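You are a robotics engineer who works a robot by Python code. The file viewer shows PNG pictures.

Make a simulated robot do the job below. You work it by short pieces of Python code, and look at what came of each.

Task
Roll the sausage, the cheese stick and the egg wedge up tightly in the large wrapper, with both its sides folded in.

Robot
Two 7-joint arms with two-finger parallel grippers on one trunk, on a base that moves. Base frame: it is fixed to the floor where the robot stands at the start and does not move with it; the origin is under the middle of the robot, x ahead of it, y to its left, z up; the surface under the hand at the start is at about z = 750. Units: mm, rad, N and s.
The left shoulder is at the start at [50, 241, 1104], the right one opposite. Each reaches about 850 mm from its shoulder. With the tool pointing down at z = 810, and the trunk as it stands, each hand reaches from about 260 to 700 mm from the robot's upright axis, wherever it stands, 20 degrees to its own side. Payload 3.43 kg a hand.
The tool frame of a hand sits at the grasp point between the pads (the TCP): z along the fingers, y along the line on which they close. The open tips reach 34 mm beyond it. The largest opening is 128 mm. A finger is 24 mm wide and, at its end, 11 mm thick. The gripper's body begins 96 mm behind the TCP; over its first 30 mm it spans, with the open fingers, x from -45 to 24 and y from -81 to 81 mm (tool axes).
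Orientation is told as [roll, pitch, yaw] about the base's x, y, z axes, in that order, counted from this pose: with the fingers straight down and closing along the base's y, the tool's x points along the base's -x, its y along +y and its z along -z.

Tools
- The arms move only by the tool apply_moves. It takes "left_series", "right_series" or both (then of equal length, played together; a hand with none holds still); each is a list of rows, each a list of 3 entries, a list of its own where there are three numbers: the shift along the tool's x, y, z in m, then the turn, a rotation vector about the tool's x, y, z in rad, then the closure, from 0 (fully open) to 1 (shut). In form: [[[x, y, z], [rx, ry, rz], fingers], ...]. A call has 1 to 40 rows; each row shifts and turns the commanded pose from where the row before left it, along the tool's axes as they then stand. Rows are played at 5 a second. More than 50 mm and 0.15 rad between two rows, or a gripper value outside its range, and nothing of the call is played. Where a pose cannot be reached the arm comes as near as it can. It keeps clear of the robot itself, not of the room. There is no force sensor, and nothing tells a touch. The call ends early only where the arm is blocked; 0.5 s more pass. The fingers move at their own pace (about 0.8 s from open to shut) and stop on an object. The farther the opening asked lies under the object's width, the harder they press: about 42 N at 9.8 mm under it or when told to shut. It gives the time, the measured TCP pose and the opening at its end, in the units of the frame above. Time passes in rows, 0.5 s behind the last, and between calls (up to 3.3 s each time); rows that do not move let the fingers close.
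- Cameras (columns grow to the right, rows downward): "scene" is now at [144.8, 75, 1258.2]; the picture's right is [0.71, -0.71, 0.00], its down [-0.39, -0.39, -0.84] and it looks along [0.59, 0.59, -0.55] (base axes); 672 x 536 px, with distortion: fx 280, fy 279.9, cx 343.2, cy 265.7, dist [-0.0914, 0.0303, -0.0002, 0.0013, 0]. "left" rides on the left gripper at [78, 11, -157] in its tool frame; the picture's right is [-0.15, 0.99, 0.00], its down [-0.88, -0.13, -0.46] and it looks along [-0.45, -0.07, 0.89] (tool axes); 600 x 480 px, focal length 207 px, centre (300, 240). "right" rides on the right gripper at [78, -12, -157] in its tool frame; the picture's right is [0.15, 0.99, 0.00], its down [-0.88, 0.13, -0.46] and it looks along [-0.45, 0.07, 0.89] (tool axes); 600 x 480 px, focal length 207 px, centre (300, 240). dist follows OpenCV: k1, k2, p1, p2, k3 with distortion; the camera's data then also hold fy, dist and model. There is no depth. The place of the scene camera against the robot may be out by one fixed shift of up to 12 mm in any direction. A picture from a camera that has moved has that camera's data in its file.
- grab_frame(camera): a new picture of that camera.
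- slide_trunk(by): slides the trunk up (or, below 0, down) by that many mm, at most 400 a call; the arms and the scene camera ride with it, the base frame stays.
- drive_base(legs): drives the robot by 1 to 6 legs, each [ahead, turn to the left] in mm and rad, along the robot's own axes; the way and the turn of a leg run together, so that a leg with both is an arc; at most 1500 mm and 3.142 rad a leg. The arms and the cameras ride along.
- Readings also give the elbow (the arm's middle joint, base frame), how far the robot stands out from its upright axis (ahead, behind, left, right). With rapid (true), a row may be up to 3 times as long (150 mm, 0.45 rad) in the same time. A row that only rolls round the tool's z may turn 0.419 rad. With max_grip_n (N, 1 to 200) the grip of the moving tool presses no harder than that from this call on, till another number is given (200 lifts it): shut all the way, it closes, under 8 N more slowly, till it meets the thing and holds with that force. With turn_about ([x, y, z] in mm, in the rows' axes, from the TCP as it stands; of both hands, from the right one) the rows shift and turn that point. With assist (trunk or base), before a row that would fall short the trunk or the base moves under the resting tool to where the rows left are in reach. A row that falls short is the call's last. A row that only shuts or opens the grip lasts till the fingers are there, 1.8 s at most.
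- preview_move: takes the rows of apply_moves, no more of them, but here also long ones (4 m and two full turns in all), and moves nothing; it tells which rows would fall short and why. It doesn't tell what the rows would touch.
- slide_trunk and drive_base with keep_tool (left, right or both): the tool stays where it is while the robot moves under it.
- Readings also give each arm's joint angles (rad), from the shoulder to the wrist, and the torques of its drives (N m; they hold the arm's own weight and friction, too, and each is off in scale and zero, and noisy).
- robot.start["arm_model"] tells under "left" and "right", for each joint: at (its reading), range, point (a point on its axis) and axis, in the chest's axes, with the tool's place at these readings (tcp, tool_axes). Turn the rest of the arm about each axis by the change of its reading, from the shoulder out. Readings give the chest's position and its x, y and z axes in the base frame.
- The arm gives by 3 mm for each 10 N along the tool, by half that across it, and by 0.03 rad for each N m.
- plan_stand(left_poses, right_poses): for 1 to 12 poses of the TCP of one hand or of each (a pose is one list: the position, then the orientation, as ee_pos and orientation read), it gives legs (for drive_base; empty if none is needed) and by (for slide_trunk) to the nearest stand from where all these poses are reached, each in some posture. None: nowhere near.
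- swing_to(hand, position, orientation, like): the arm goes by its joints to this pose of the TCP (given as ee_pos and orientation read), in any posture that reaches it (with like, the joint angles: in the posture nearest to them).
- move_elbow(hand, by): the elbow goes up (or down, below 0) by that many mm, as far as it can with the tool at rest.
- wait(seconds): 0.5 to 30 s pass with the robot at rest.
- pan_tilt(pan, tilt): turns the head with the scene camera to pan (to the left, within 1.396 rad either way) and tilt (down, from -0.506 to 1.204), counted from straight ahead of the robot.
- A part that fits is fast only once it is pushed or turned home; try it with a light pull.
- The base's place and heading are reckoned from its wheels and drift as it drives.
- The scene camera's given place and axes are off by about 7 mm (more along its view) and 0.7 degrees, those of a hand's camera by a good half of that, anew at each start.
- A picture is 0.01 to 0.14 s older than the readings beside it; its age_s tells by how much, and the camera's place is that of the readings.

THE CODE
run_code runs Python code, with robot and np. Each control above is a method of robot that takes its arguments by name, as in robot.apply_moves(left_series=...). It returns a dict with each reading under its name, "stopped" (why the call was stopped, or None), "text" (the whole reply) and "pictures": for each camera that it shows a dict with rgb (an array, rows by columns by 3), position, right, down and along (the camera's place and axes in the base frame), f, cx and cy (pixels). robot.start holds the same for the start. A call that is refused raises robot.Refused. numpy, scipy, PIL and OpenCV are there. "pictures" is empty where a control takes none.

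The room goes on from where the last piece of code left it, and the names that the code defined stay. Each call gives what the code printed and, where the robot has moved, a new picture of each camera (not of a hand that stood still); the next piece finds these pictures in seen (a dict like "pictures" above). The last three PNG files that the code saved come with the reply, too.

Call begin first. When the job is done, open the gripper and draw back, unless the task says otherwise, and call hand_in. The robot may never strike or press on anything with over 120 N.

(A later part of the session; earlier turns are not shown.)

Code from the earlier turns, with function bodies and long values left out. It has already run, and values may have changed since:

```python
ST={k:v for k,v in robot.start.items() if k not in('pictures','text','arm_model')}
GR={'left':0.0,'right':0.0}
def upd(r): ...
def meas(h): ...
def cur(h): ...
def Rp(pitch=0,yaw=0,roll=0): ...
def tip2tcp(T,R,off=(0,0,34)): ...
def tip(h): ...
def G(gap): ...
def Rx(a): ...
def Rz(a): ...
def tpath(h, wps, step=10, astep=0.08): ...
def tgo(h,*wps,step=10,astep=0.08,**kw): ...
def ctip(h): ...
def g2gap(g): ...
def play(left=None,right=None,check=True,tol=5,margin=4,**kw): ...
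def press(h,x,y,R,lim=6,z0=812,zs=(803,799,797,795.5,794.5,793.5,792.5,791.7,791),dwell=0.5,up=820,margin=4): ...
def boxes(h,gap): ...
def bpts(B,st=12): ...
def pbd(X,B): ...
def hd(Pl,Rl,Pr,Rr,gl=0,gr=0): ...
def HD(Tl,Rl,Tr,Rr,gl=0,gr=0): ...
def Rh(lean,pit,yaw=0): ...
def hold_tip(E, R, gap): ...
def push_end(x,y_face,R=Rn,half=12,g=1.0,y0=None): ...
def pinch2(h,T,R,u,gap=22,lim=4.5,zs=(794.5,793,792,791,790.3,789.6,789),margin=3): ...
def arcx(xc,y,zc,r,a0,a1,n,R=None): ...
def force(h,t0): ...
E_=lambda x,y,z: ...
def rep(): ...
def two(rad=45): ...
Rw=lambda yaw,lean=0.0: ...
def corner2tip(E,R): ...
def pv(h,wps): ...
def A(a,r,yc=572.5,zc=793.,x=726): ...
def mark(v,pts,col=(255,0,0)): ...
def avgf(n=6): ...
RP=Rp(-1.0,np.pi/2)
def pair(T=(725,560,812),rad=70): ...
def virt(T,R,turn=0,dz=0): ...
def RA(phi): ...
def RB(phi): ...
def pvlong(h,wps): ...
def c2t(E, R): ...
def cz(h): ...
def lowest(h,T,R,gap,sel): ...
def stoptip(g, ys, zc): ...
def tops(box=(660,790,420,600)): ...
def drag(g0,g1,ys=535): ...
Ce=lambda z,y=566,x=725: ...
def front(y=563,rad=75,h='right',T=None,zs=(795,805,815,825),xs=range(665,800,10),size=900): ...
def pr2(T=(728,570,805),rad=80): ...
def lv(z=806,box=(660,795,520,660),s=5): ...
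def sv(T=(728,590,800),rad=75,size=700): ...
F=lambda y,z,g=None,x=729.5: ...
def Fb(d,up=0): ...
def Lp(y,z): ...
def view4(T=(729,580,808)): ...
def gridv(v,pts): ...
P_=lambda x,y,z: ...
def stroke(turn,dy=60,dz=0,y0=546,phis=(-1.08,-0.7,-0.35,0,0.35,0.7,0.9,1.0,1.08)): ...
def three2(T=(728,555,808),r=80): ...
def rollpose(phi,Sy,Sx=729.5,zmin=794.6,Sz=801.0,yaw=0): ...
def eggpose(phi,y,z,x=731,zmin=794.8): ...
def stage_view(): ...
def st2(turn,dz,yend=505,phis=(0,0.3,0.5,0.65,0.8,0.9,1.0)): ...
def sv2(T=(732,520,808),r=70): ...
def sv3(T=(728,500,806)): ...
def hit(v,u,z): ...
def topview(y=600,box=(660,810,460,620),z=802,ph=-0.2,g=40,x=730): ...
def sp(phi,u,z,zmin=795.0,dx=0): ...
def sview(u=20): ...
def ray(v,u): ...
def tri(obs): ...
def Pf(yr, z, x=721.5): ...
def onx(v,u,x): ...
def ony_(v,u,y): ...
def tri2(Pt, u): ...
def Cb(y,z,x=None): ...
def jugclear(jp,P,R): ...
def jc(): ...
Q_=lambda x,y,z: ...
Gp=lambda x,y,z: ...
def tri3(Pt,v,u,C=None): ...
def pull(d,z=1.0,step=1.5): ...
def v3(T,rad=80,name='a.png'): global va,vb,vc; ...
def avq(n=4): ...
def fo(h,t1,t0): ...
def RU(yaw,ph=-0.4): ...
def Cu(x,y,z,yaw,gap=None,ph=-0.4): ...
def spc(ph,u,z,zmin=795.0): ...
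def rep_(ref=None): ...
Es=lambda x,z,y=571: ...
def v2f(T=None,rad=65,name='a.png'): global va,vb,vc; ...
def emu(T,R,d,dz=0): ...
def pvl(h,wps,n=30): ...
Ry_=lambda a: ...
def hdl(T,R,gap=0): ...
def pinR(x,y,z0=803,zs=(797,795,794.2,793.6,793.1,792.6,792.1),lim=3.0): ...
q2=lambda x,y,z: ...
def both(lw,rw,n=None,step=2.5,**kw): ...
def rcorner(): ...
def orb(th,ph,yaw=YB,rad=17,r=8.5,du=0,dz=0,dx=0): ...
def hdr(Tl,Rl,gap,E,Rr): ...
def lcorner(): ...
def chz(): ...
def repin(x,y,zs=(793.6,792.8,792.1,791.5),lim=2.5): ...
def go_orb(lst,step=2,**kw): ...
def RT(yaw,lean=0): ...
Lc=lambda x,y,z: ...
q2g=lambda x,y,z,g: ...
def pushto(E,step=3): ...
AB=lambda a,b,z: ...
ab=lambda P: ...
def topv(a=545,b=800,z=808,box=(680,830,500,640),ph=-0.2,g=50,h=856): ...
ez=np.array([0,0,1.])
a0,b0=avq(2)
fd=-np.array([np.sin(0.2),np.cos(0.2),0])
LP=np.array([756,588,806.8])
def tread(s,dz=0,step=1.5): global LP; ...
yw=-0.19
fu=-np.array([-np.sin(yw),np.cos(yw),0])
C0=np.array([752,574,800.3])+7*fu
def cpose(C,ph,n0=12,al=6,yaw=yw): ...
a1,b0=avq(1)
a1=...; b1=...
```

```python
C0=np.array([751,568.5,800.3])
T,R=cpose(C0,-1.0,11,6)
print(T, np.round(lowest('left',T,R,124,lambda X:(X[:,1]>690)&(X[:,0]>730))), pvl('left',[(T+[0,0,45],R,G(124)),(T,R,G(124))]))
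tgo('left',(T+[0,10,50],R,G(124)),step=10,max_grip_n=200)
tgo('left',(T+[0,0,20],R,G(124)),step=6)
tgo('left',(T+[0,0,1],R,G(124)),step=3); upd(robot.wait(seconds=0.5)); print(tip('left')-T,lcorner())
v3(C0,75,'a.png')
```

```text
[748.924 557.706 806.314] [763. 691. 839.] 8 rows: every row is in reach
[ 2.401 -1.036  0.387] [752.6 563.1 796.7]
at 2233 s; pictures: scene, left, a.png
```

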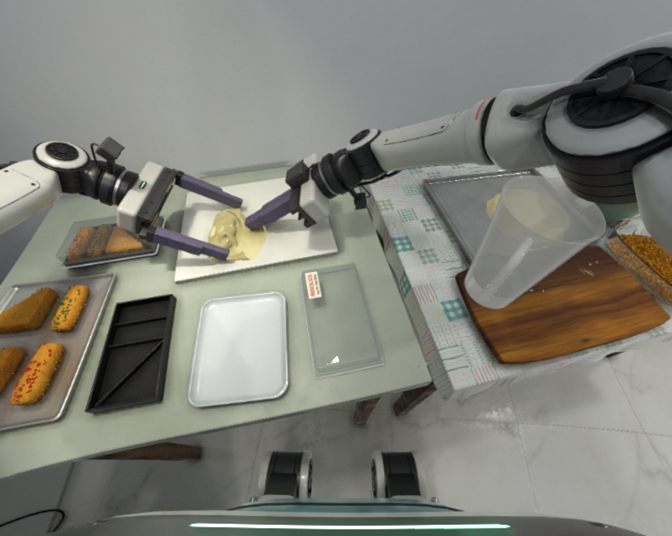

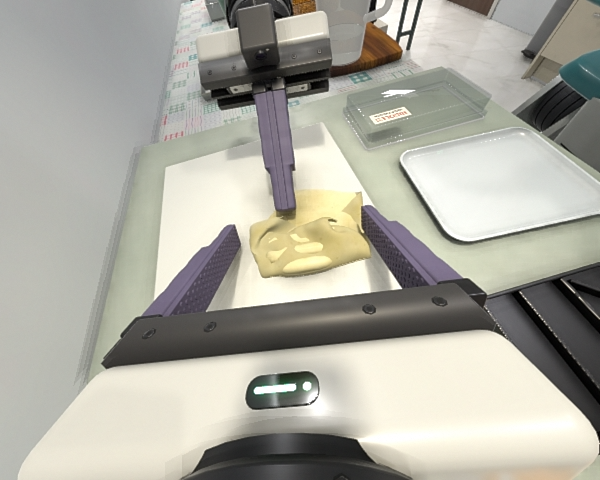

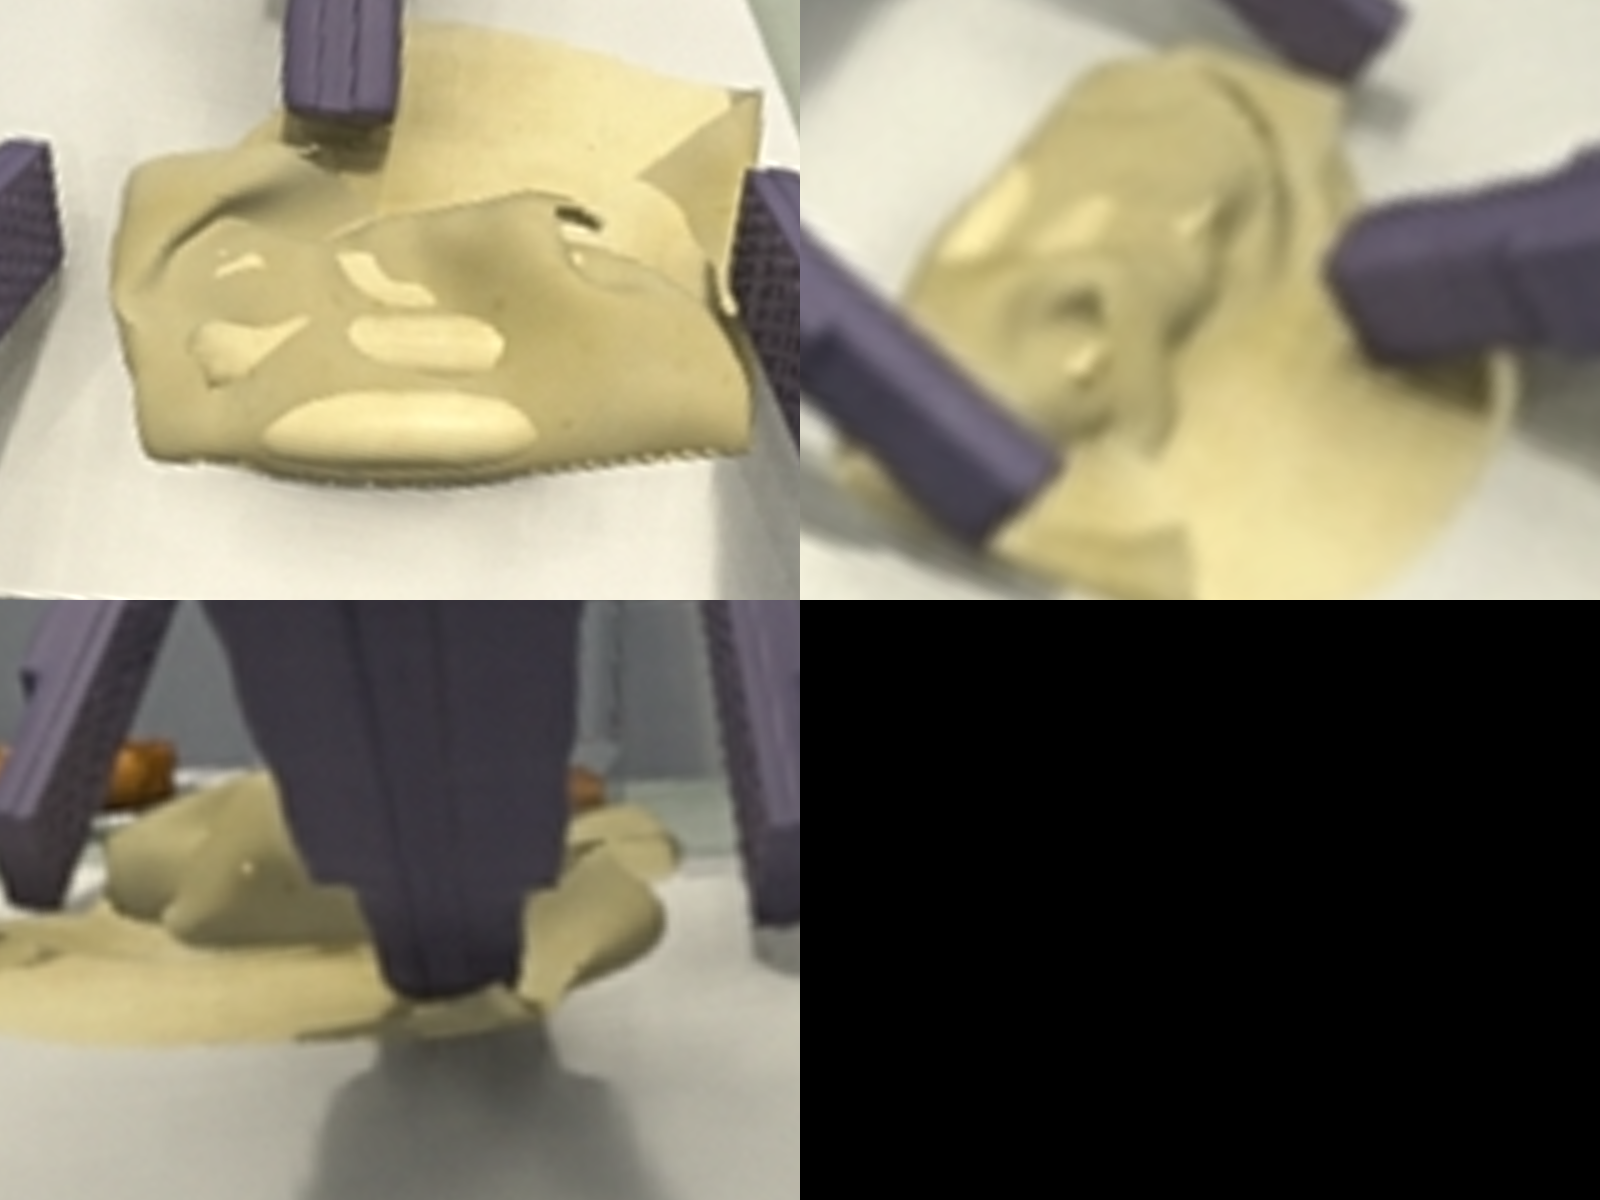

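```python
off=np.array([-2.2,1.0,0.5])
tgo('left',(T+off,R,G(124)),step=2)
play(left=[(cur('left')[0],R,G(g)) for g in (118,112,106,100,95,90,90)],max_grip_n=8)
upd(robot.wait(seconds=0.5)); print(tip('left')-T,ST['left_finger_gap'])
v3(C0,75,'b.png')
play(left=[(cur('left')[0],R,G(g)) for g in (86,82,78,74,70,66,62,62,62)],max_grip_n=8)
upd(robot.wait(seconds=1)); print(tip('left')-T,ST['left_finger_gap'])
v3(C0,75,'a.png')
```

```text
[-1.868  0.72   1.444] 90.3
[-1.339  1.052  1.287] 71.1
at 2248 s; pictures: scene, left, b.png, a.png
```

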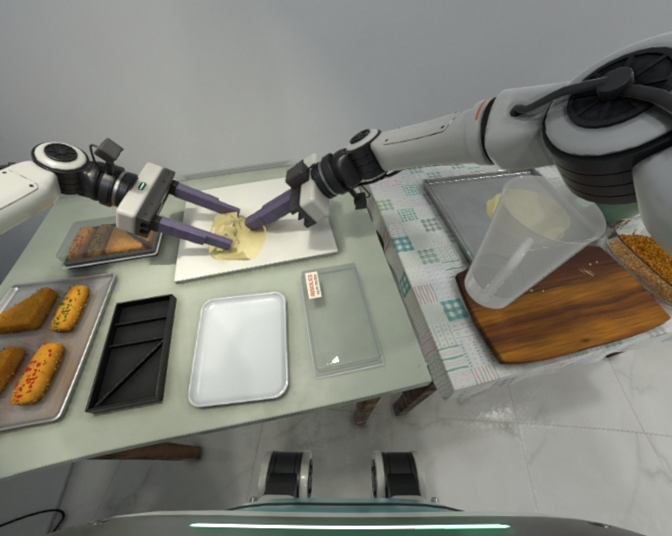

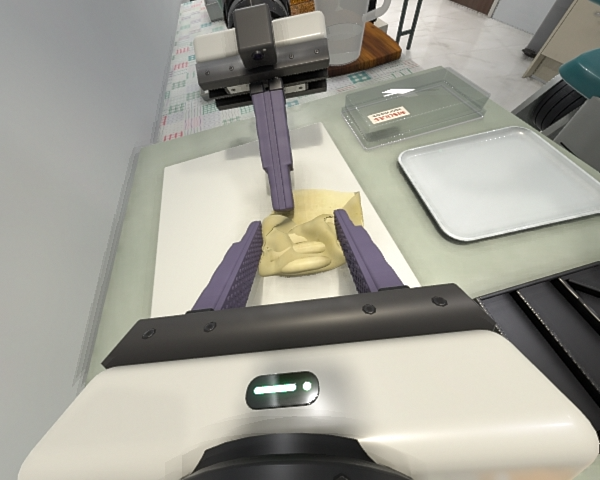

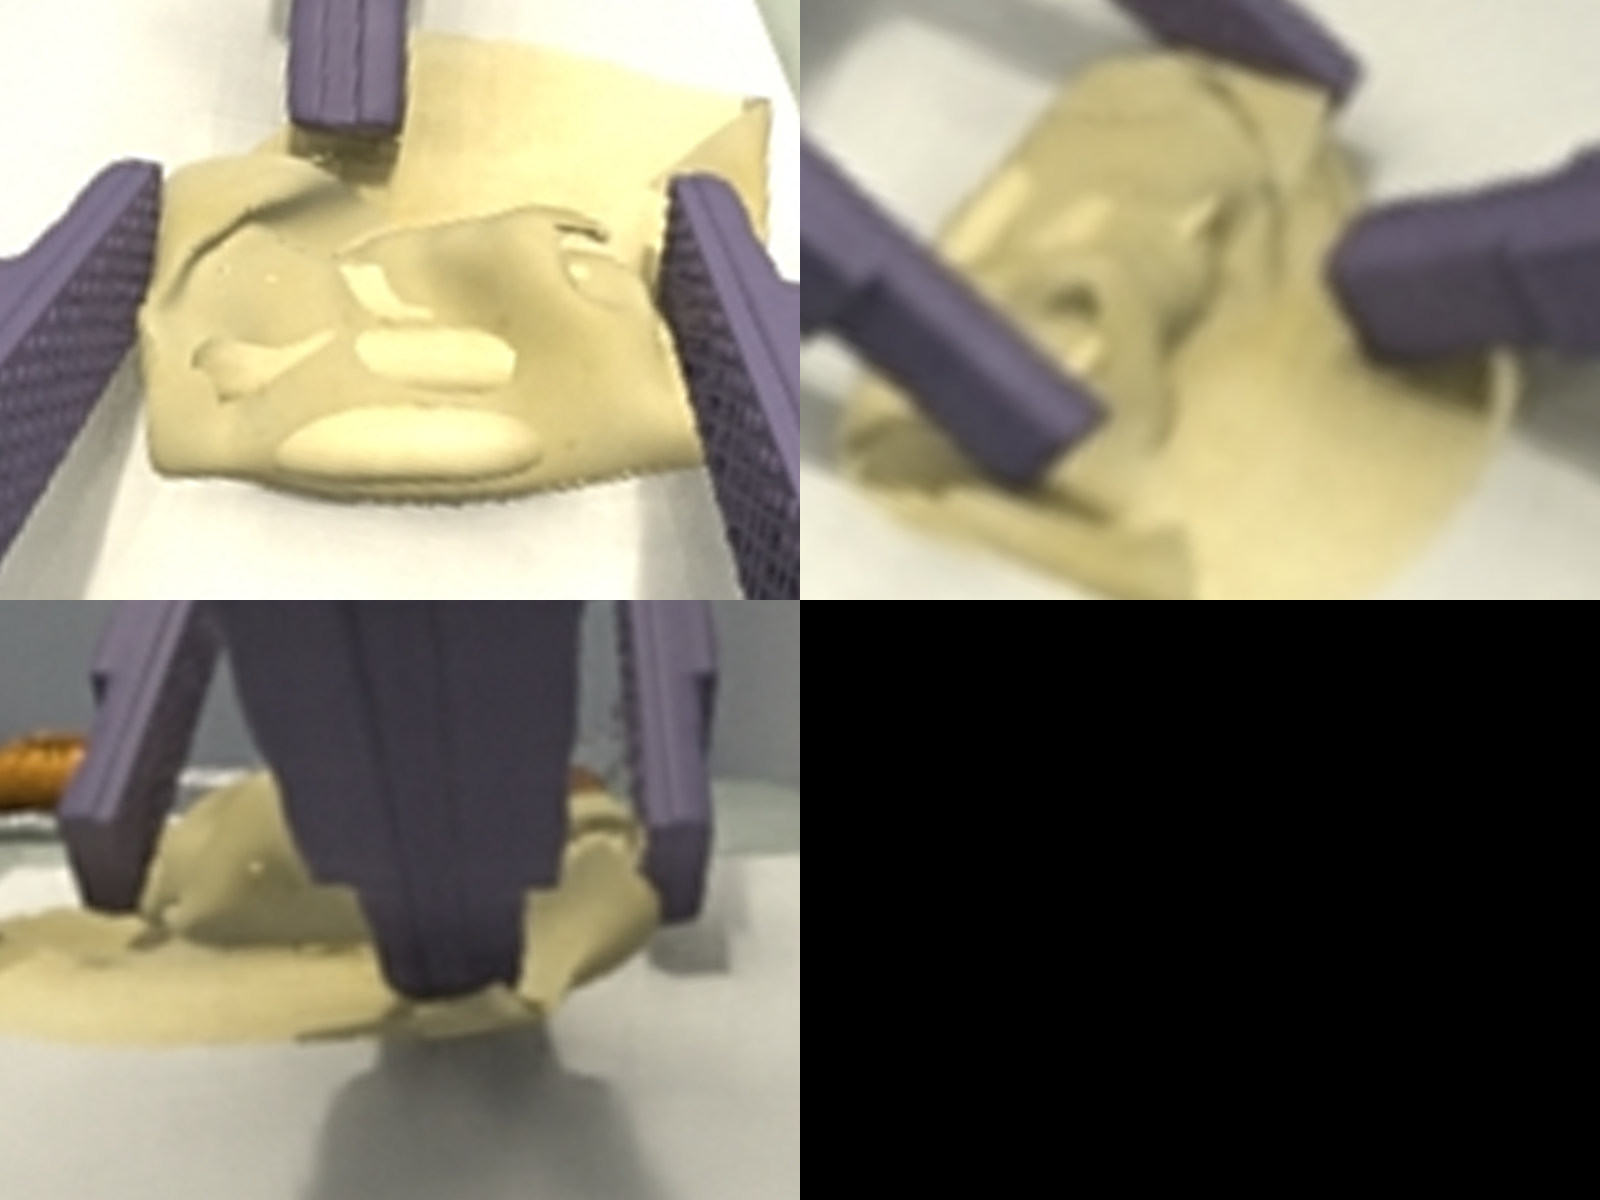

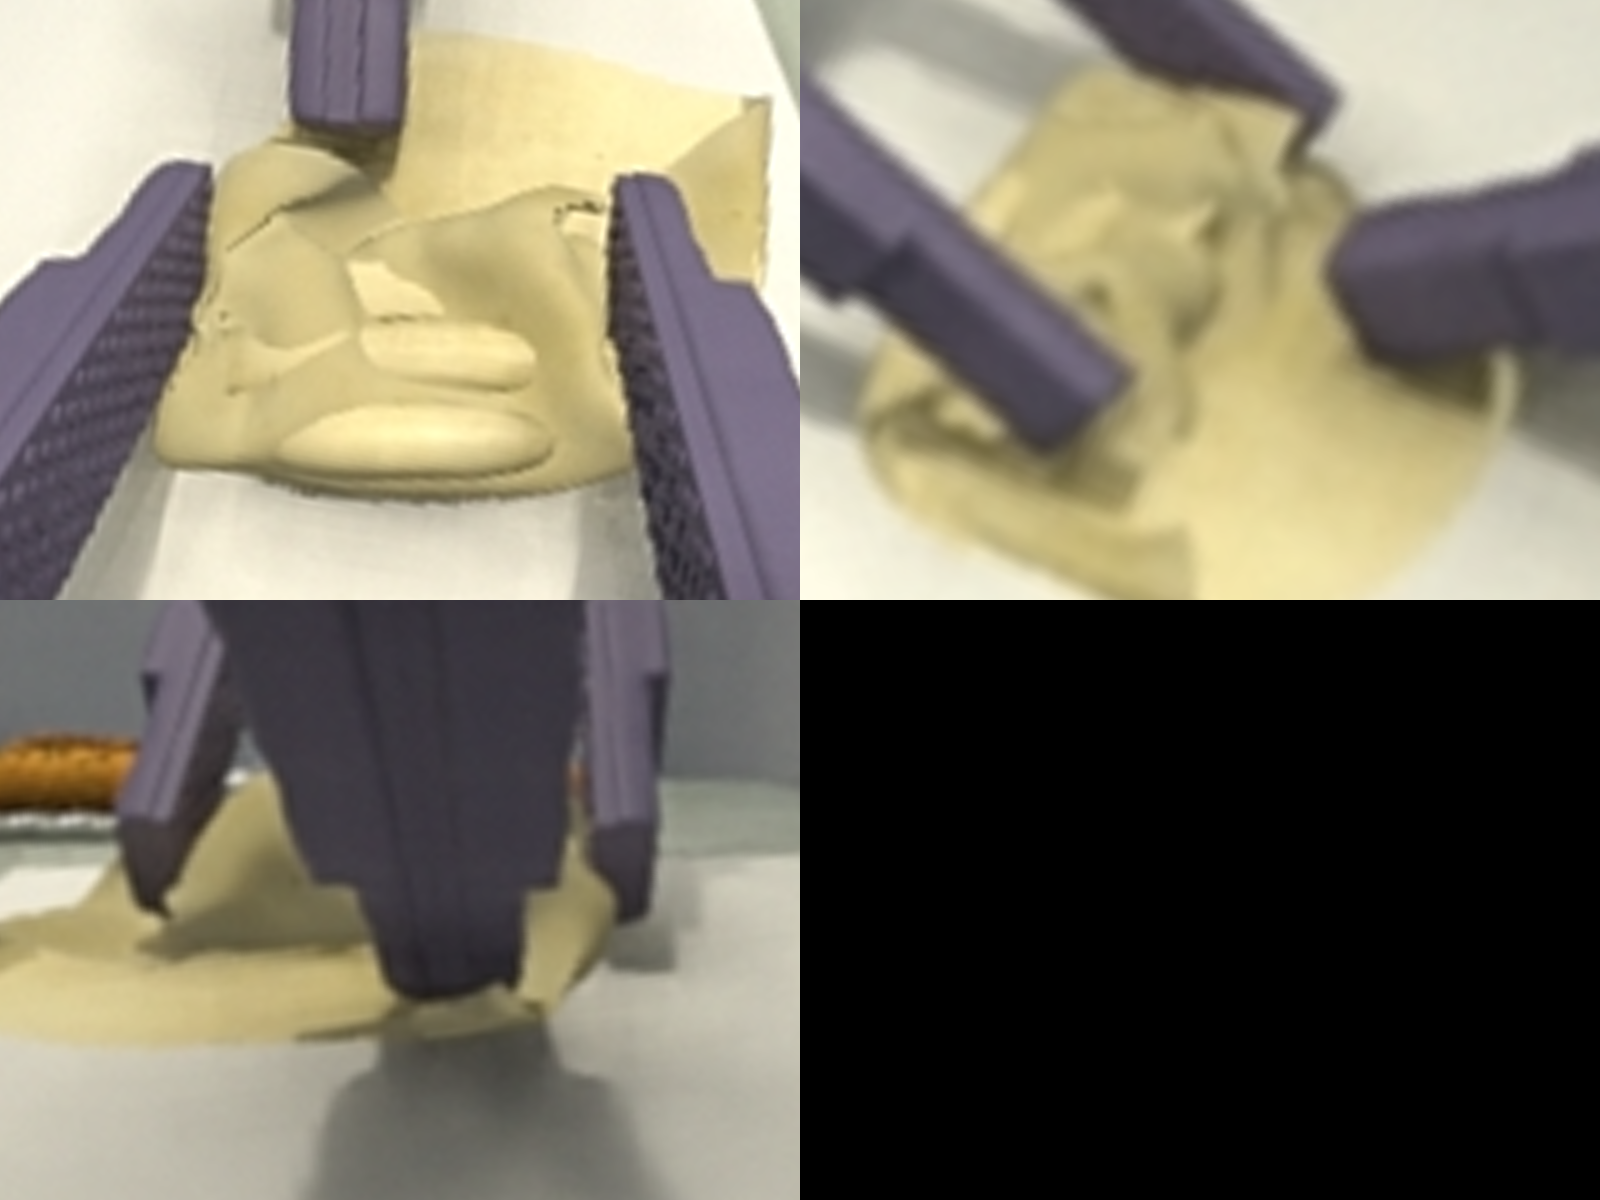

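```python
Tg=ctip('left').copy(); Rg=cur('left')[1].copy()
Ep=C0+5.75*fu-5.75*ez
def piv(th,du=0,dz=0):
    Q=Rz(yw)@Rx(th)@Rz(-yw)
    return (Ep+Q@(Tg-Ep)+du*fu+dz*ez,Q@Rg)
a0,b0=avq(2)
def gop(ths,**k):
    w=[piv(*t) if isinstance(t,tuple) else piv(t) for t in ths]
    pts=tpath('left',w,2,0.05); d=min(hd(p[0],p[1],*meas('right'),71,g2gap(GR['right'])) for p in pts); print('min gap',round(d,1)); assert d>3
    play(left=pts,margin=-20,check=False,tol=8,**k); a1,b1=avq(1)
    print(np.round(tip('left')-w[-1][0],1),lcorner(),ST['left_finger_gap'],fo('right',b1,b0))
gop([0.15,0.3,0.45,0.6])
v3(C0,75,'a.png')
```

```text
min gap 10.1
[0.8 0.3 0.8] [748.5 564.  798.3] 71.0 [ 0.13  0.24 -0.84]
at 2252 s; pictures: scene, left, a.png
```

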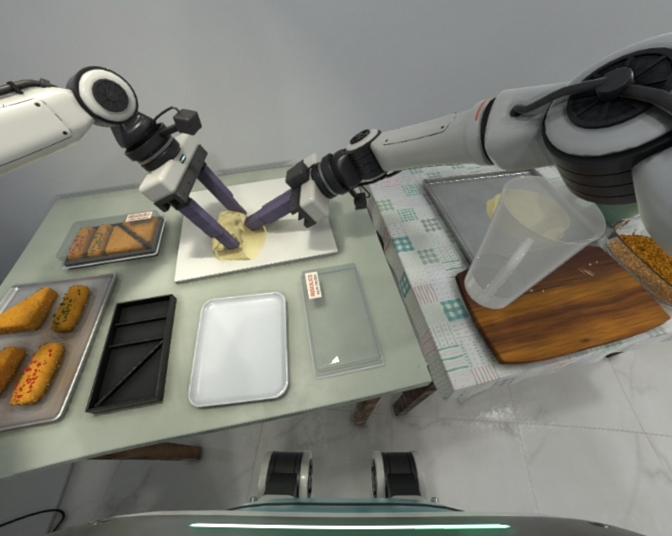

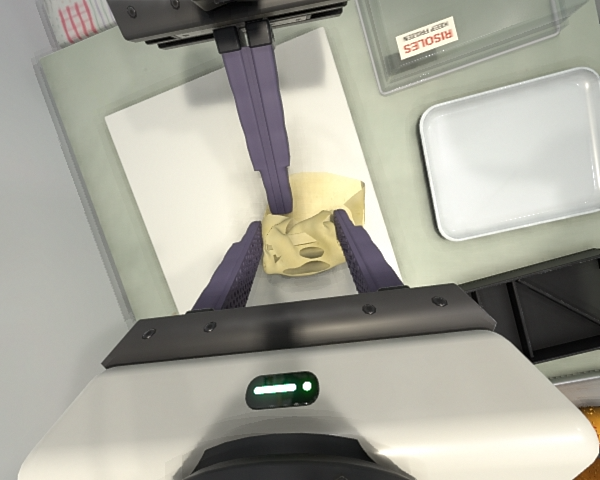

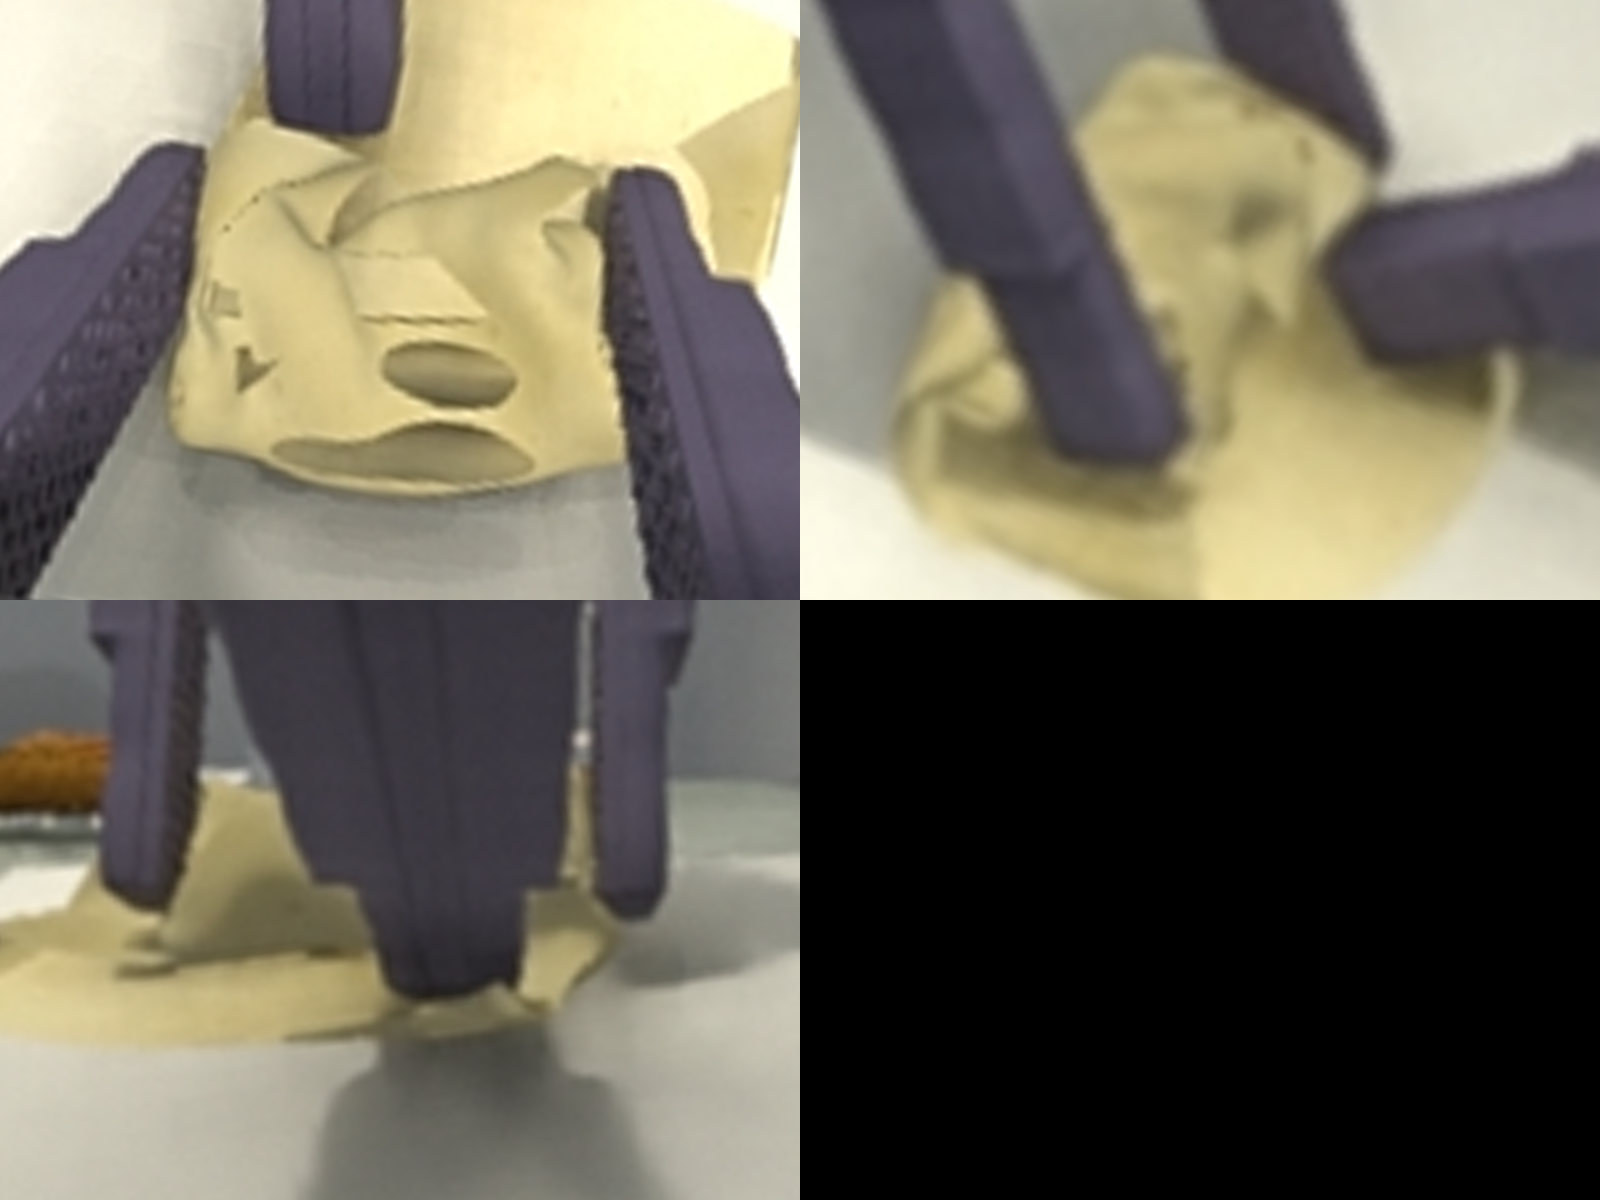

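```python
for th in (0.9,1.15):
    T_,R_=piv(th); print(th,np.round(T_+12*(1 if R_[2,0]<0 else -1)*R_[:,0],1))
gop([0.75,0.9,1.03,1.15])
v3(C0+8*fu,75,'a.png')
```

```text
0.9 [747.5 562.7 797.3]
1.15 [742.9 538.8 793.5]
min gap 8.6
[ 0.7 -1.4  1.7] [743.6 537.4 795.2] 71.0 [-0.89 -0.44 -0.19]
at 2256 s; pictures: scene, left, a.png
```

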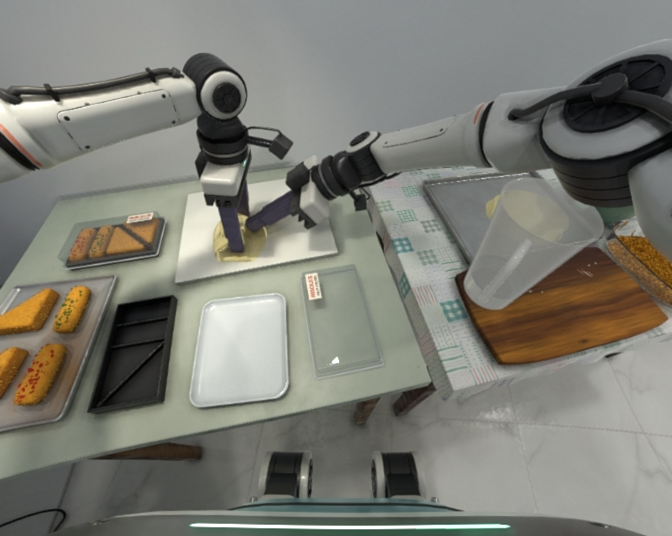

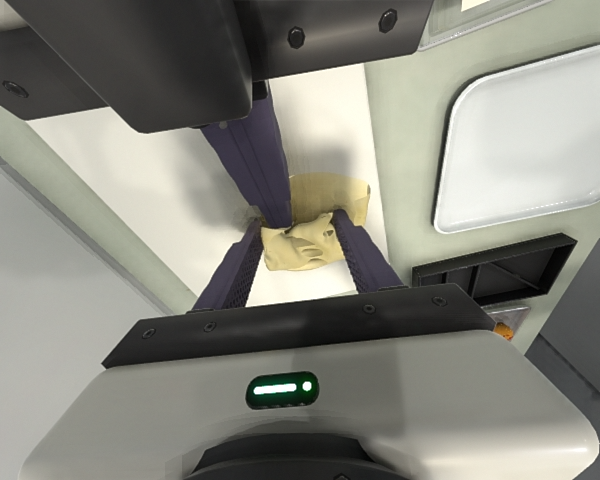

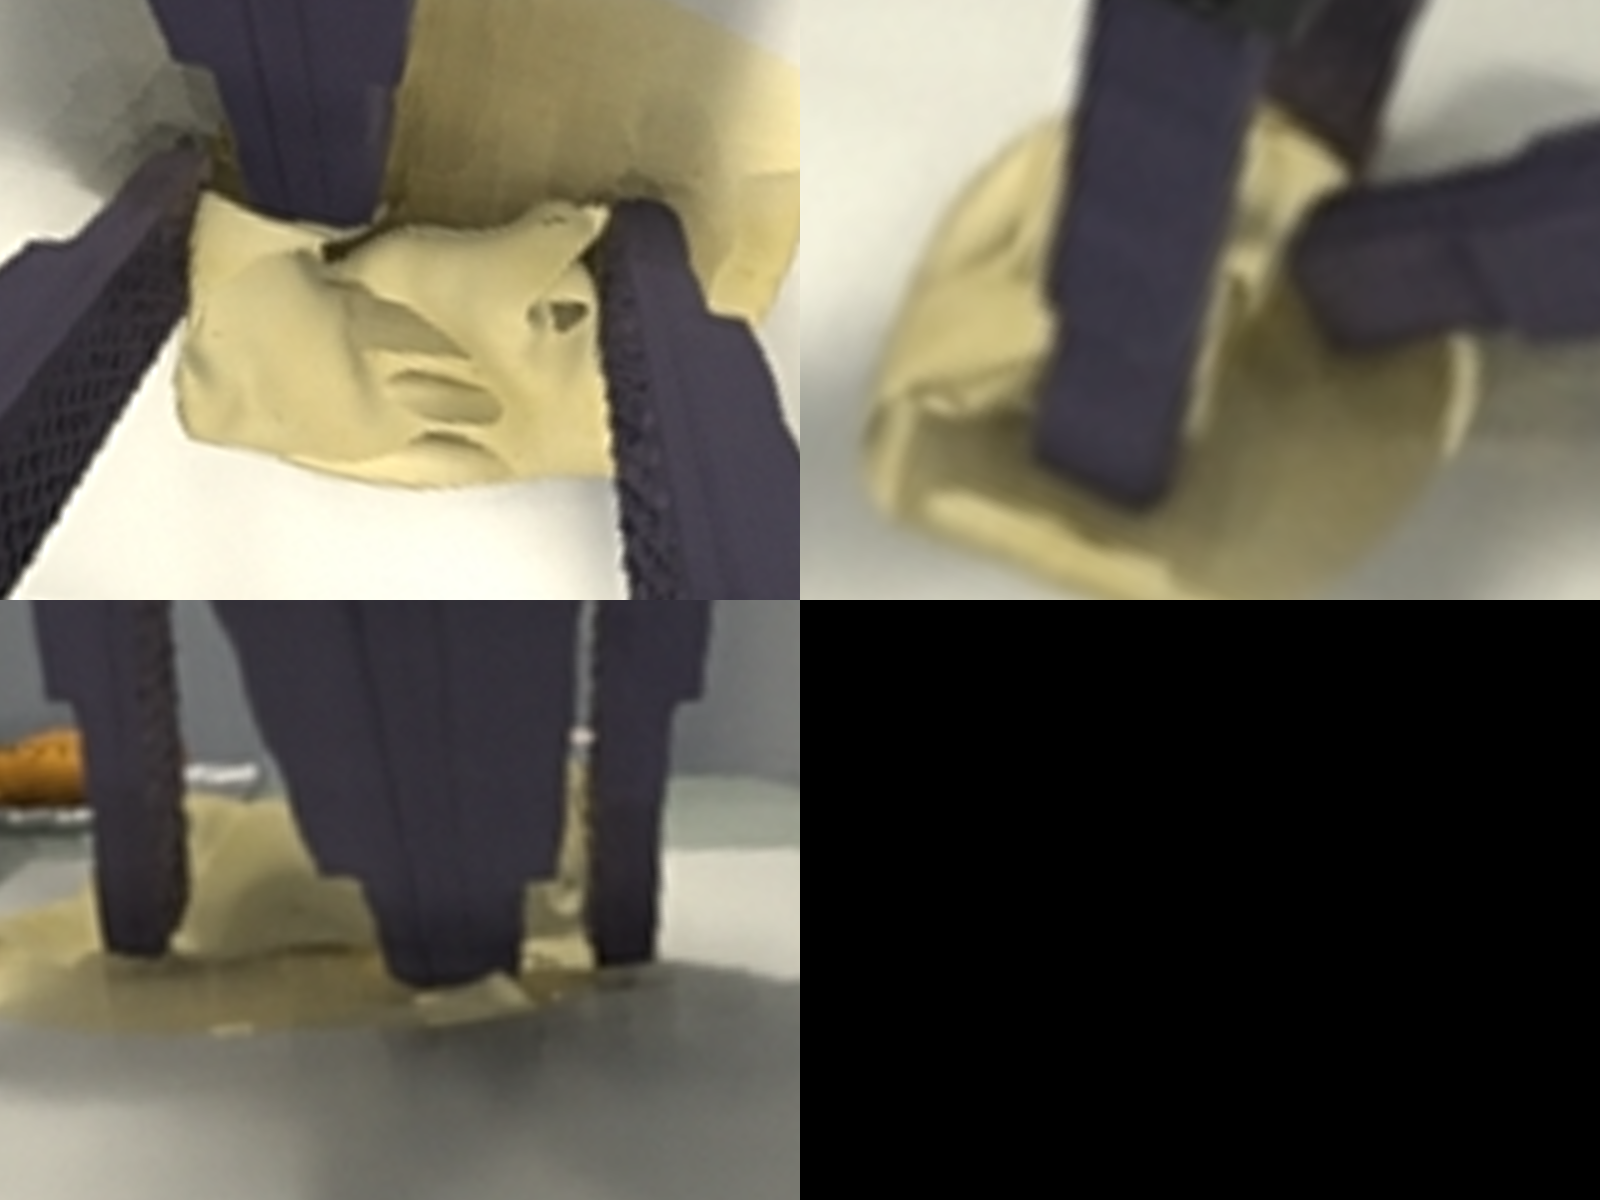

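```python
gop([(1.17,1.0,0)])
P_,R_=cur('left')
play(left=[(P_,R_,G(g)) for g in (76,76,80,80)],max_grip_n=200,margin=-20); upd(robot.wait(seconds=0.5)); print(ST['left_finger_gap'])
v3(C0+8*fu,75,'b.png')
play(left=[(P_+[0,0,z],R_,G(g)) for g,z in ((86,1),(92,2),(100,3),(108,5),(116,7),(122,9))],margin=-20); upd(robot.wait(seconds=0.5))
v3(C0+8*fu,75,'a.png')
```

```text
min gap 8.6
[ 0.4 -1.4  1.4] [743.1 536.4 794.3] 71.0 [ 0.13 -0.16  0.09]
79.9
at 2262 s; pictures: scene, left, b.png, a.png
```

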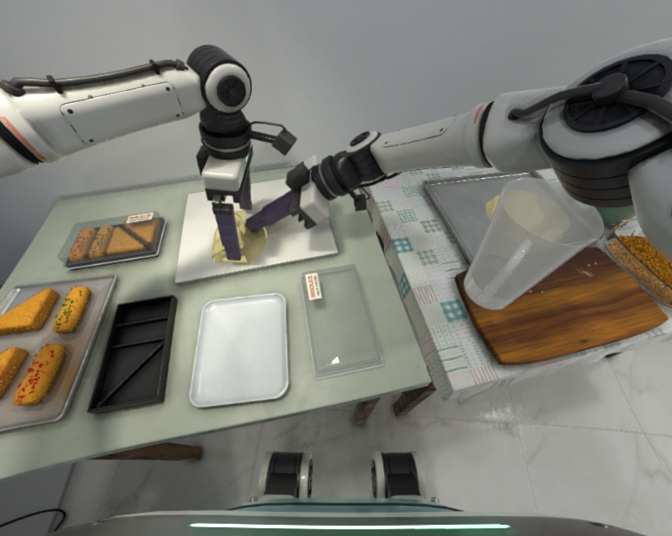

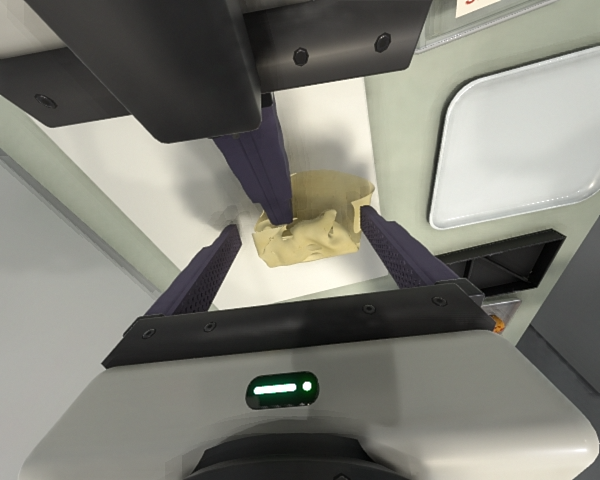

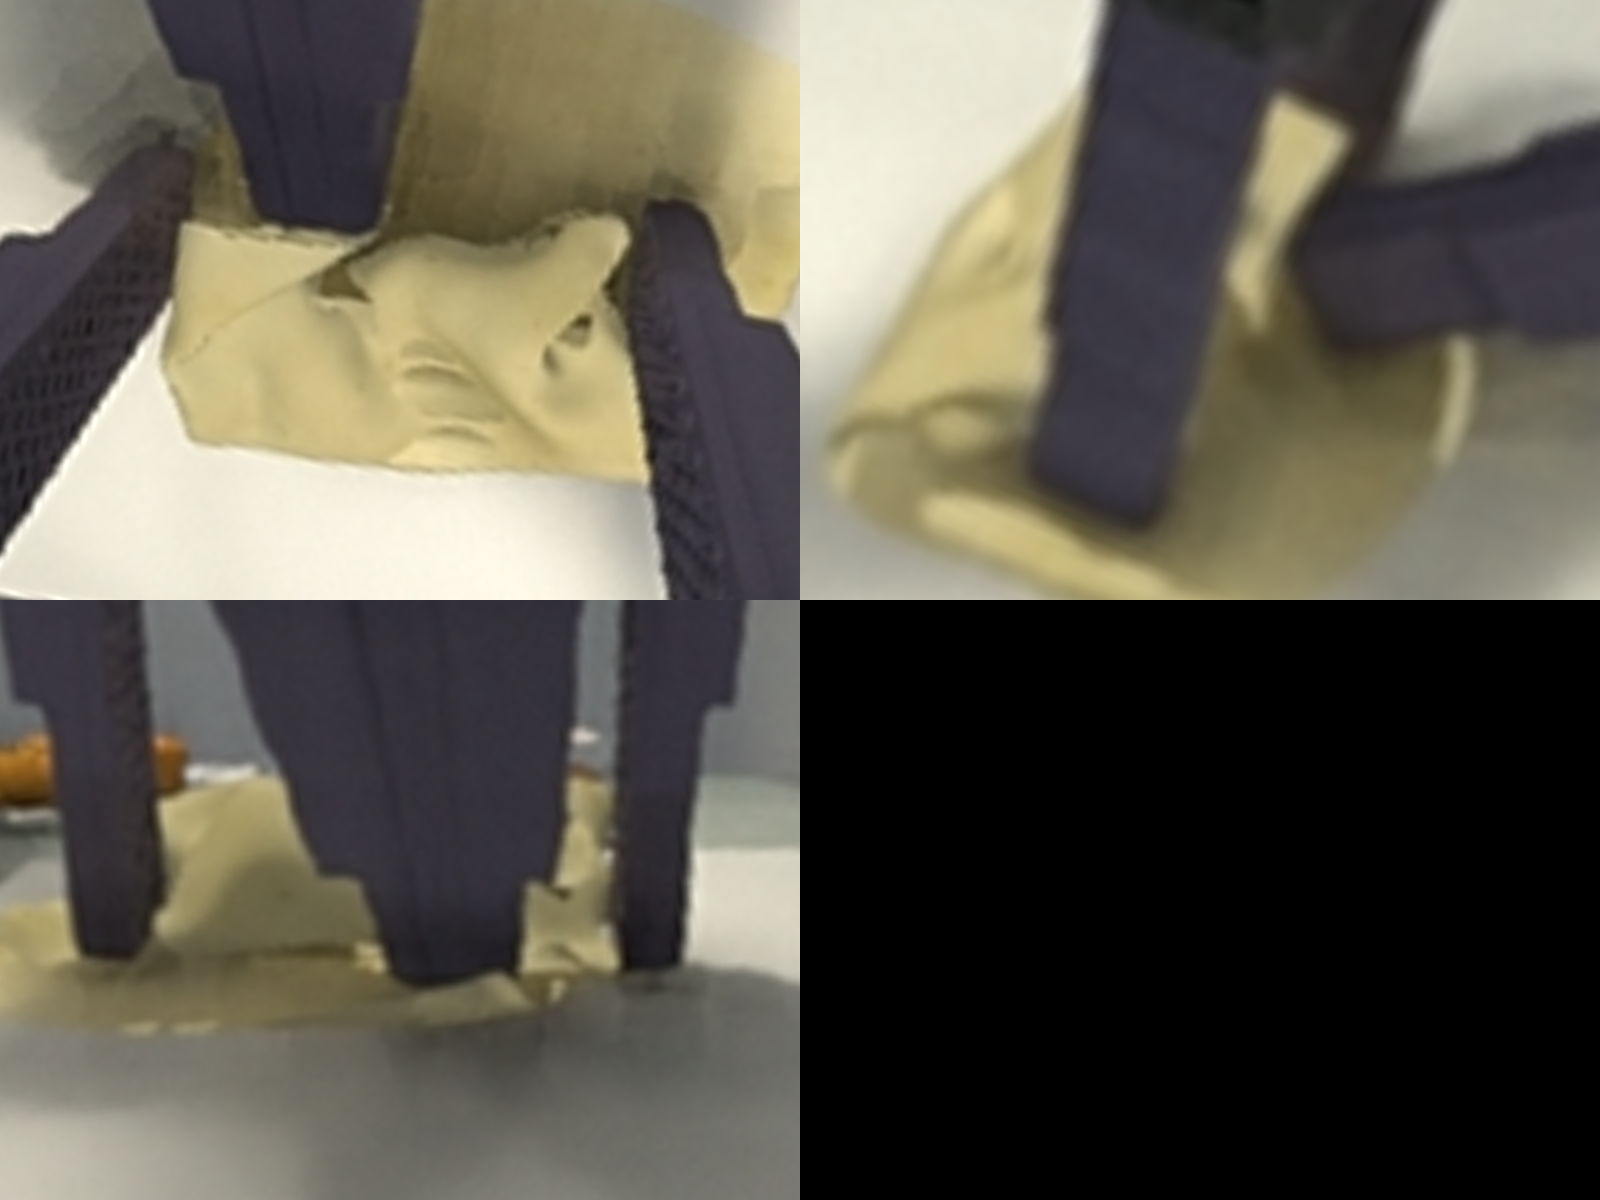

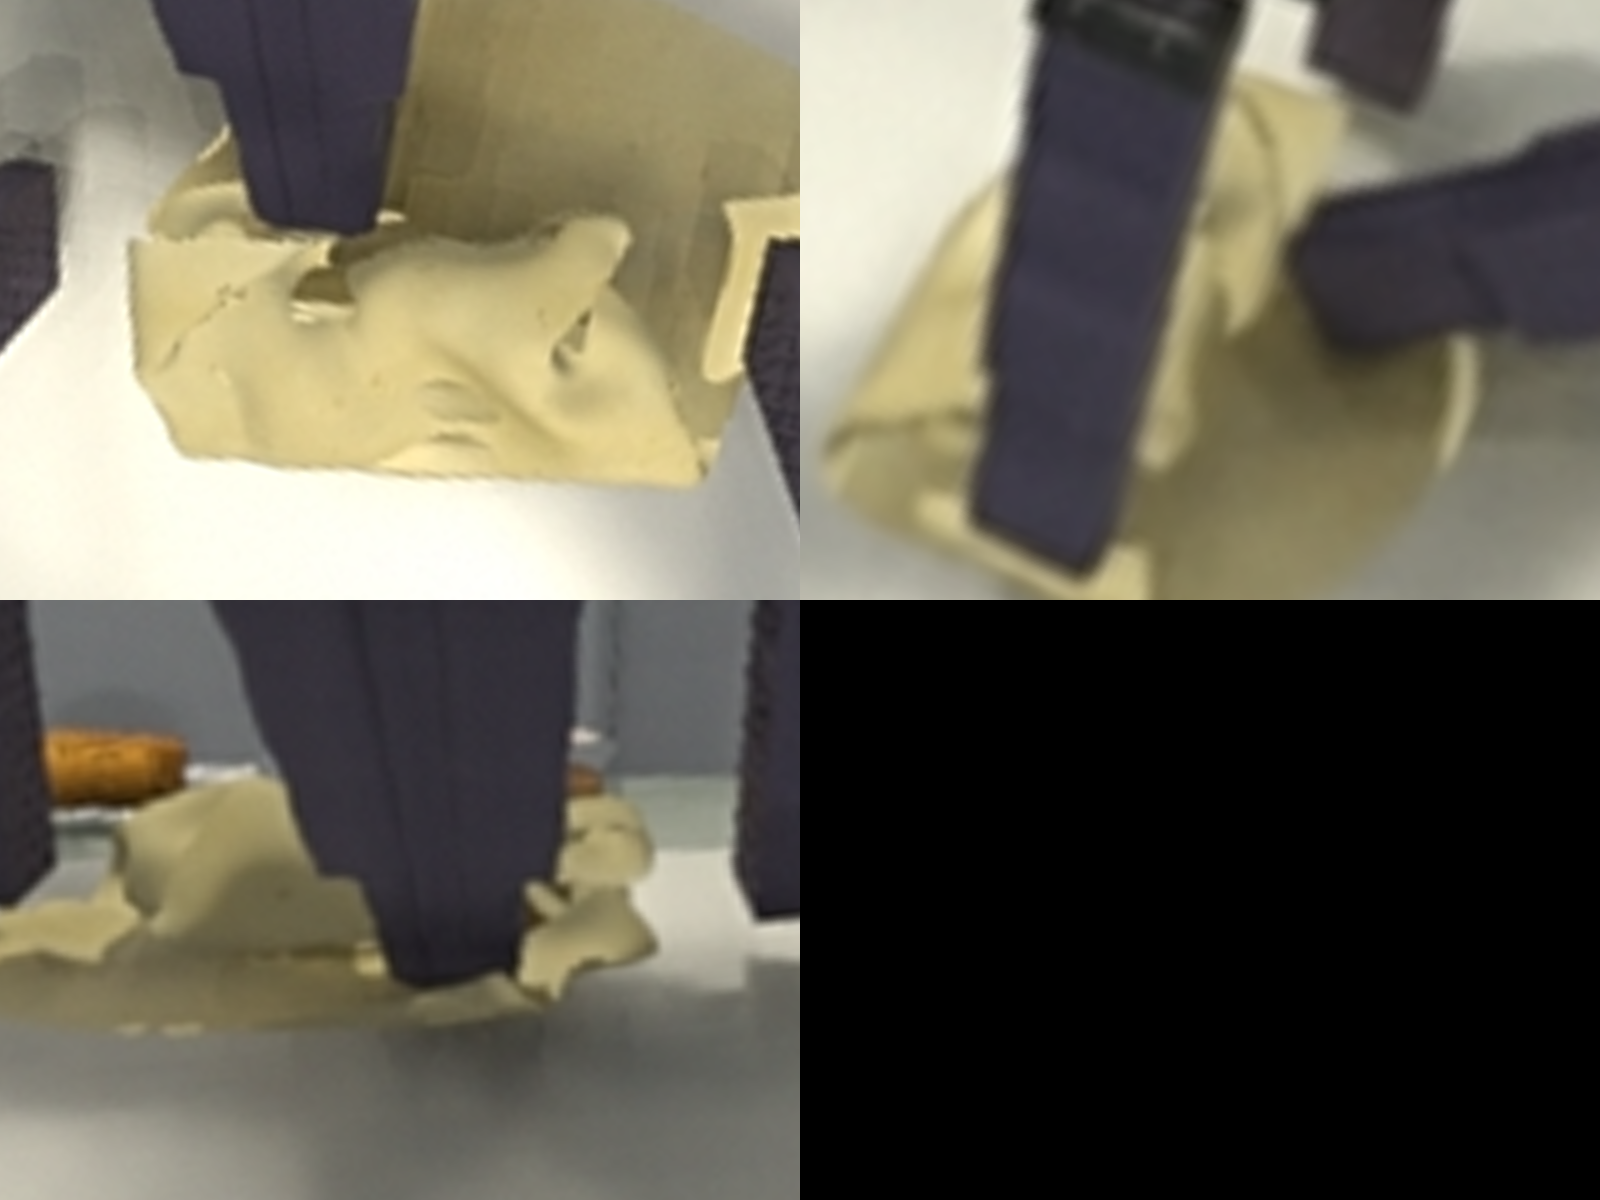

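```python
tgo('left',(ctip('left')+[0,6,45],Rz(yw)@RB(0.0),G(122)),step=8)
pl=topv(545,825)
v3(AB(545,760,803),70,'a.png')
```

```text
[ 741.  588. 1065.]
at 2266 s; pictures: scene, left, b.png, a.png
```

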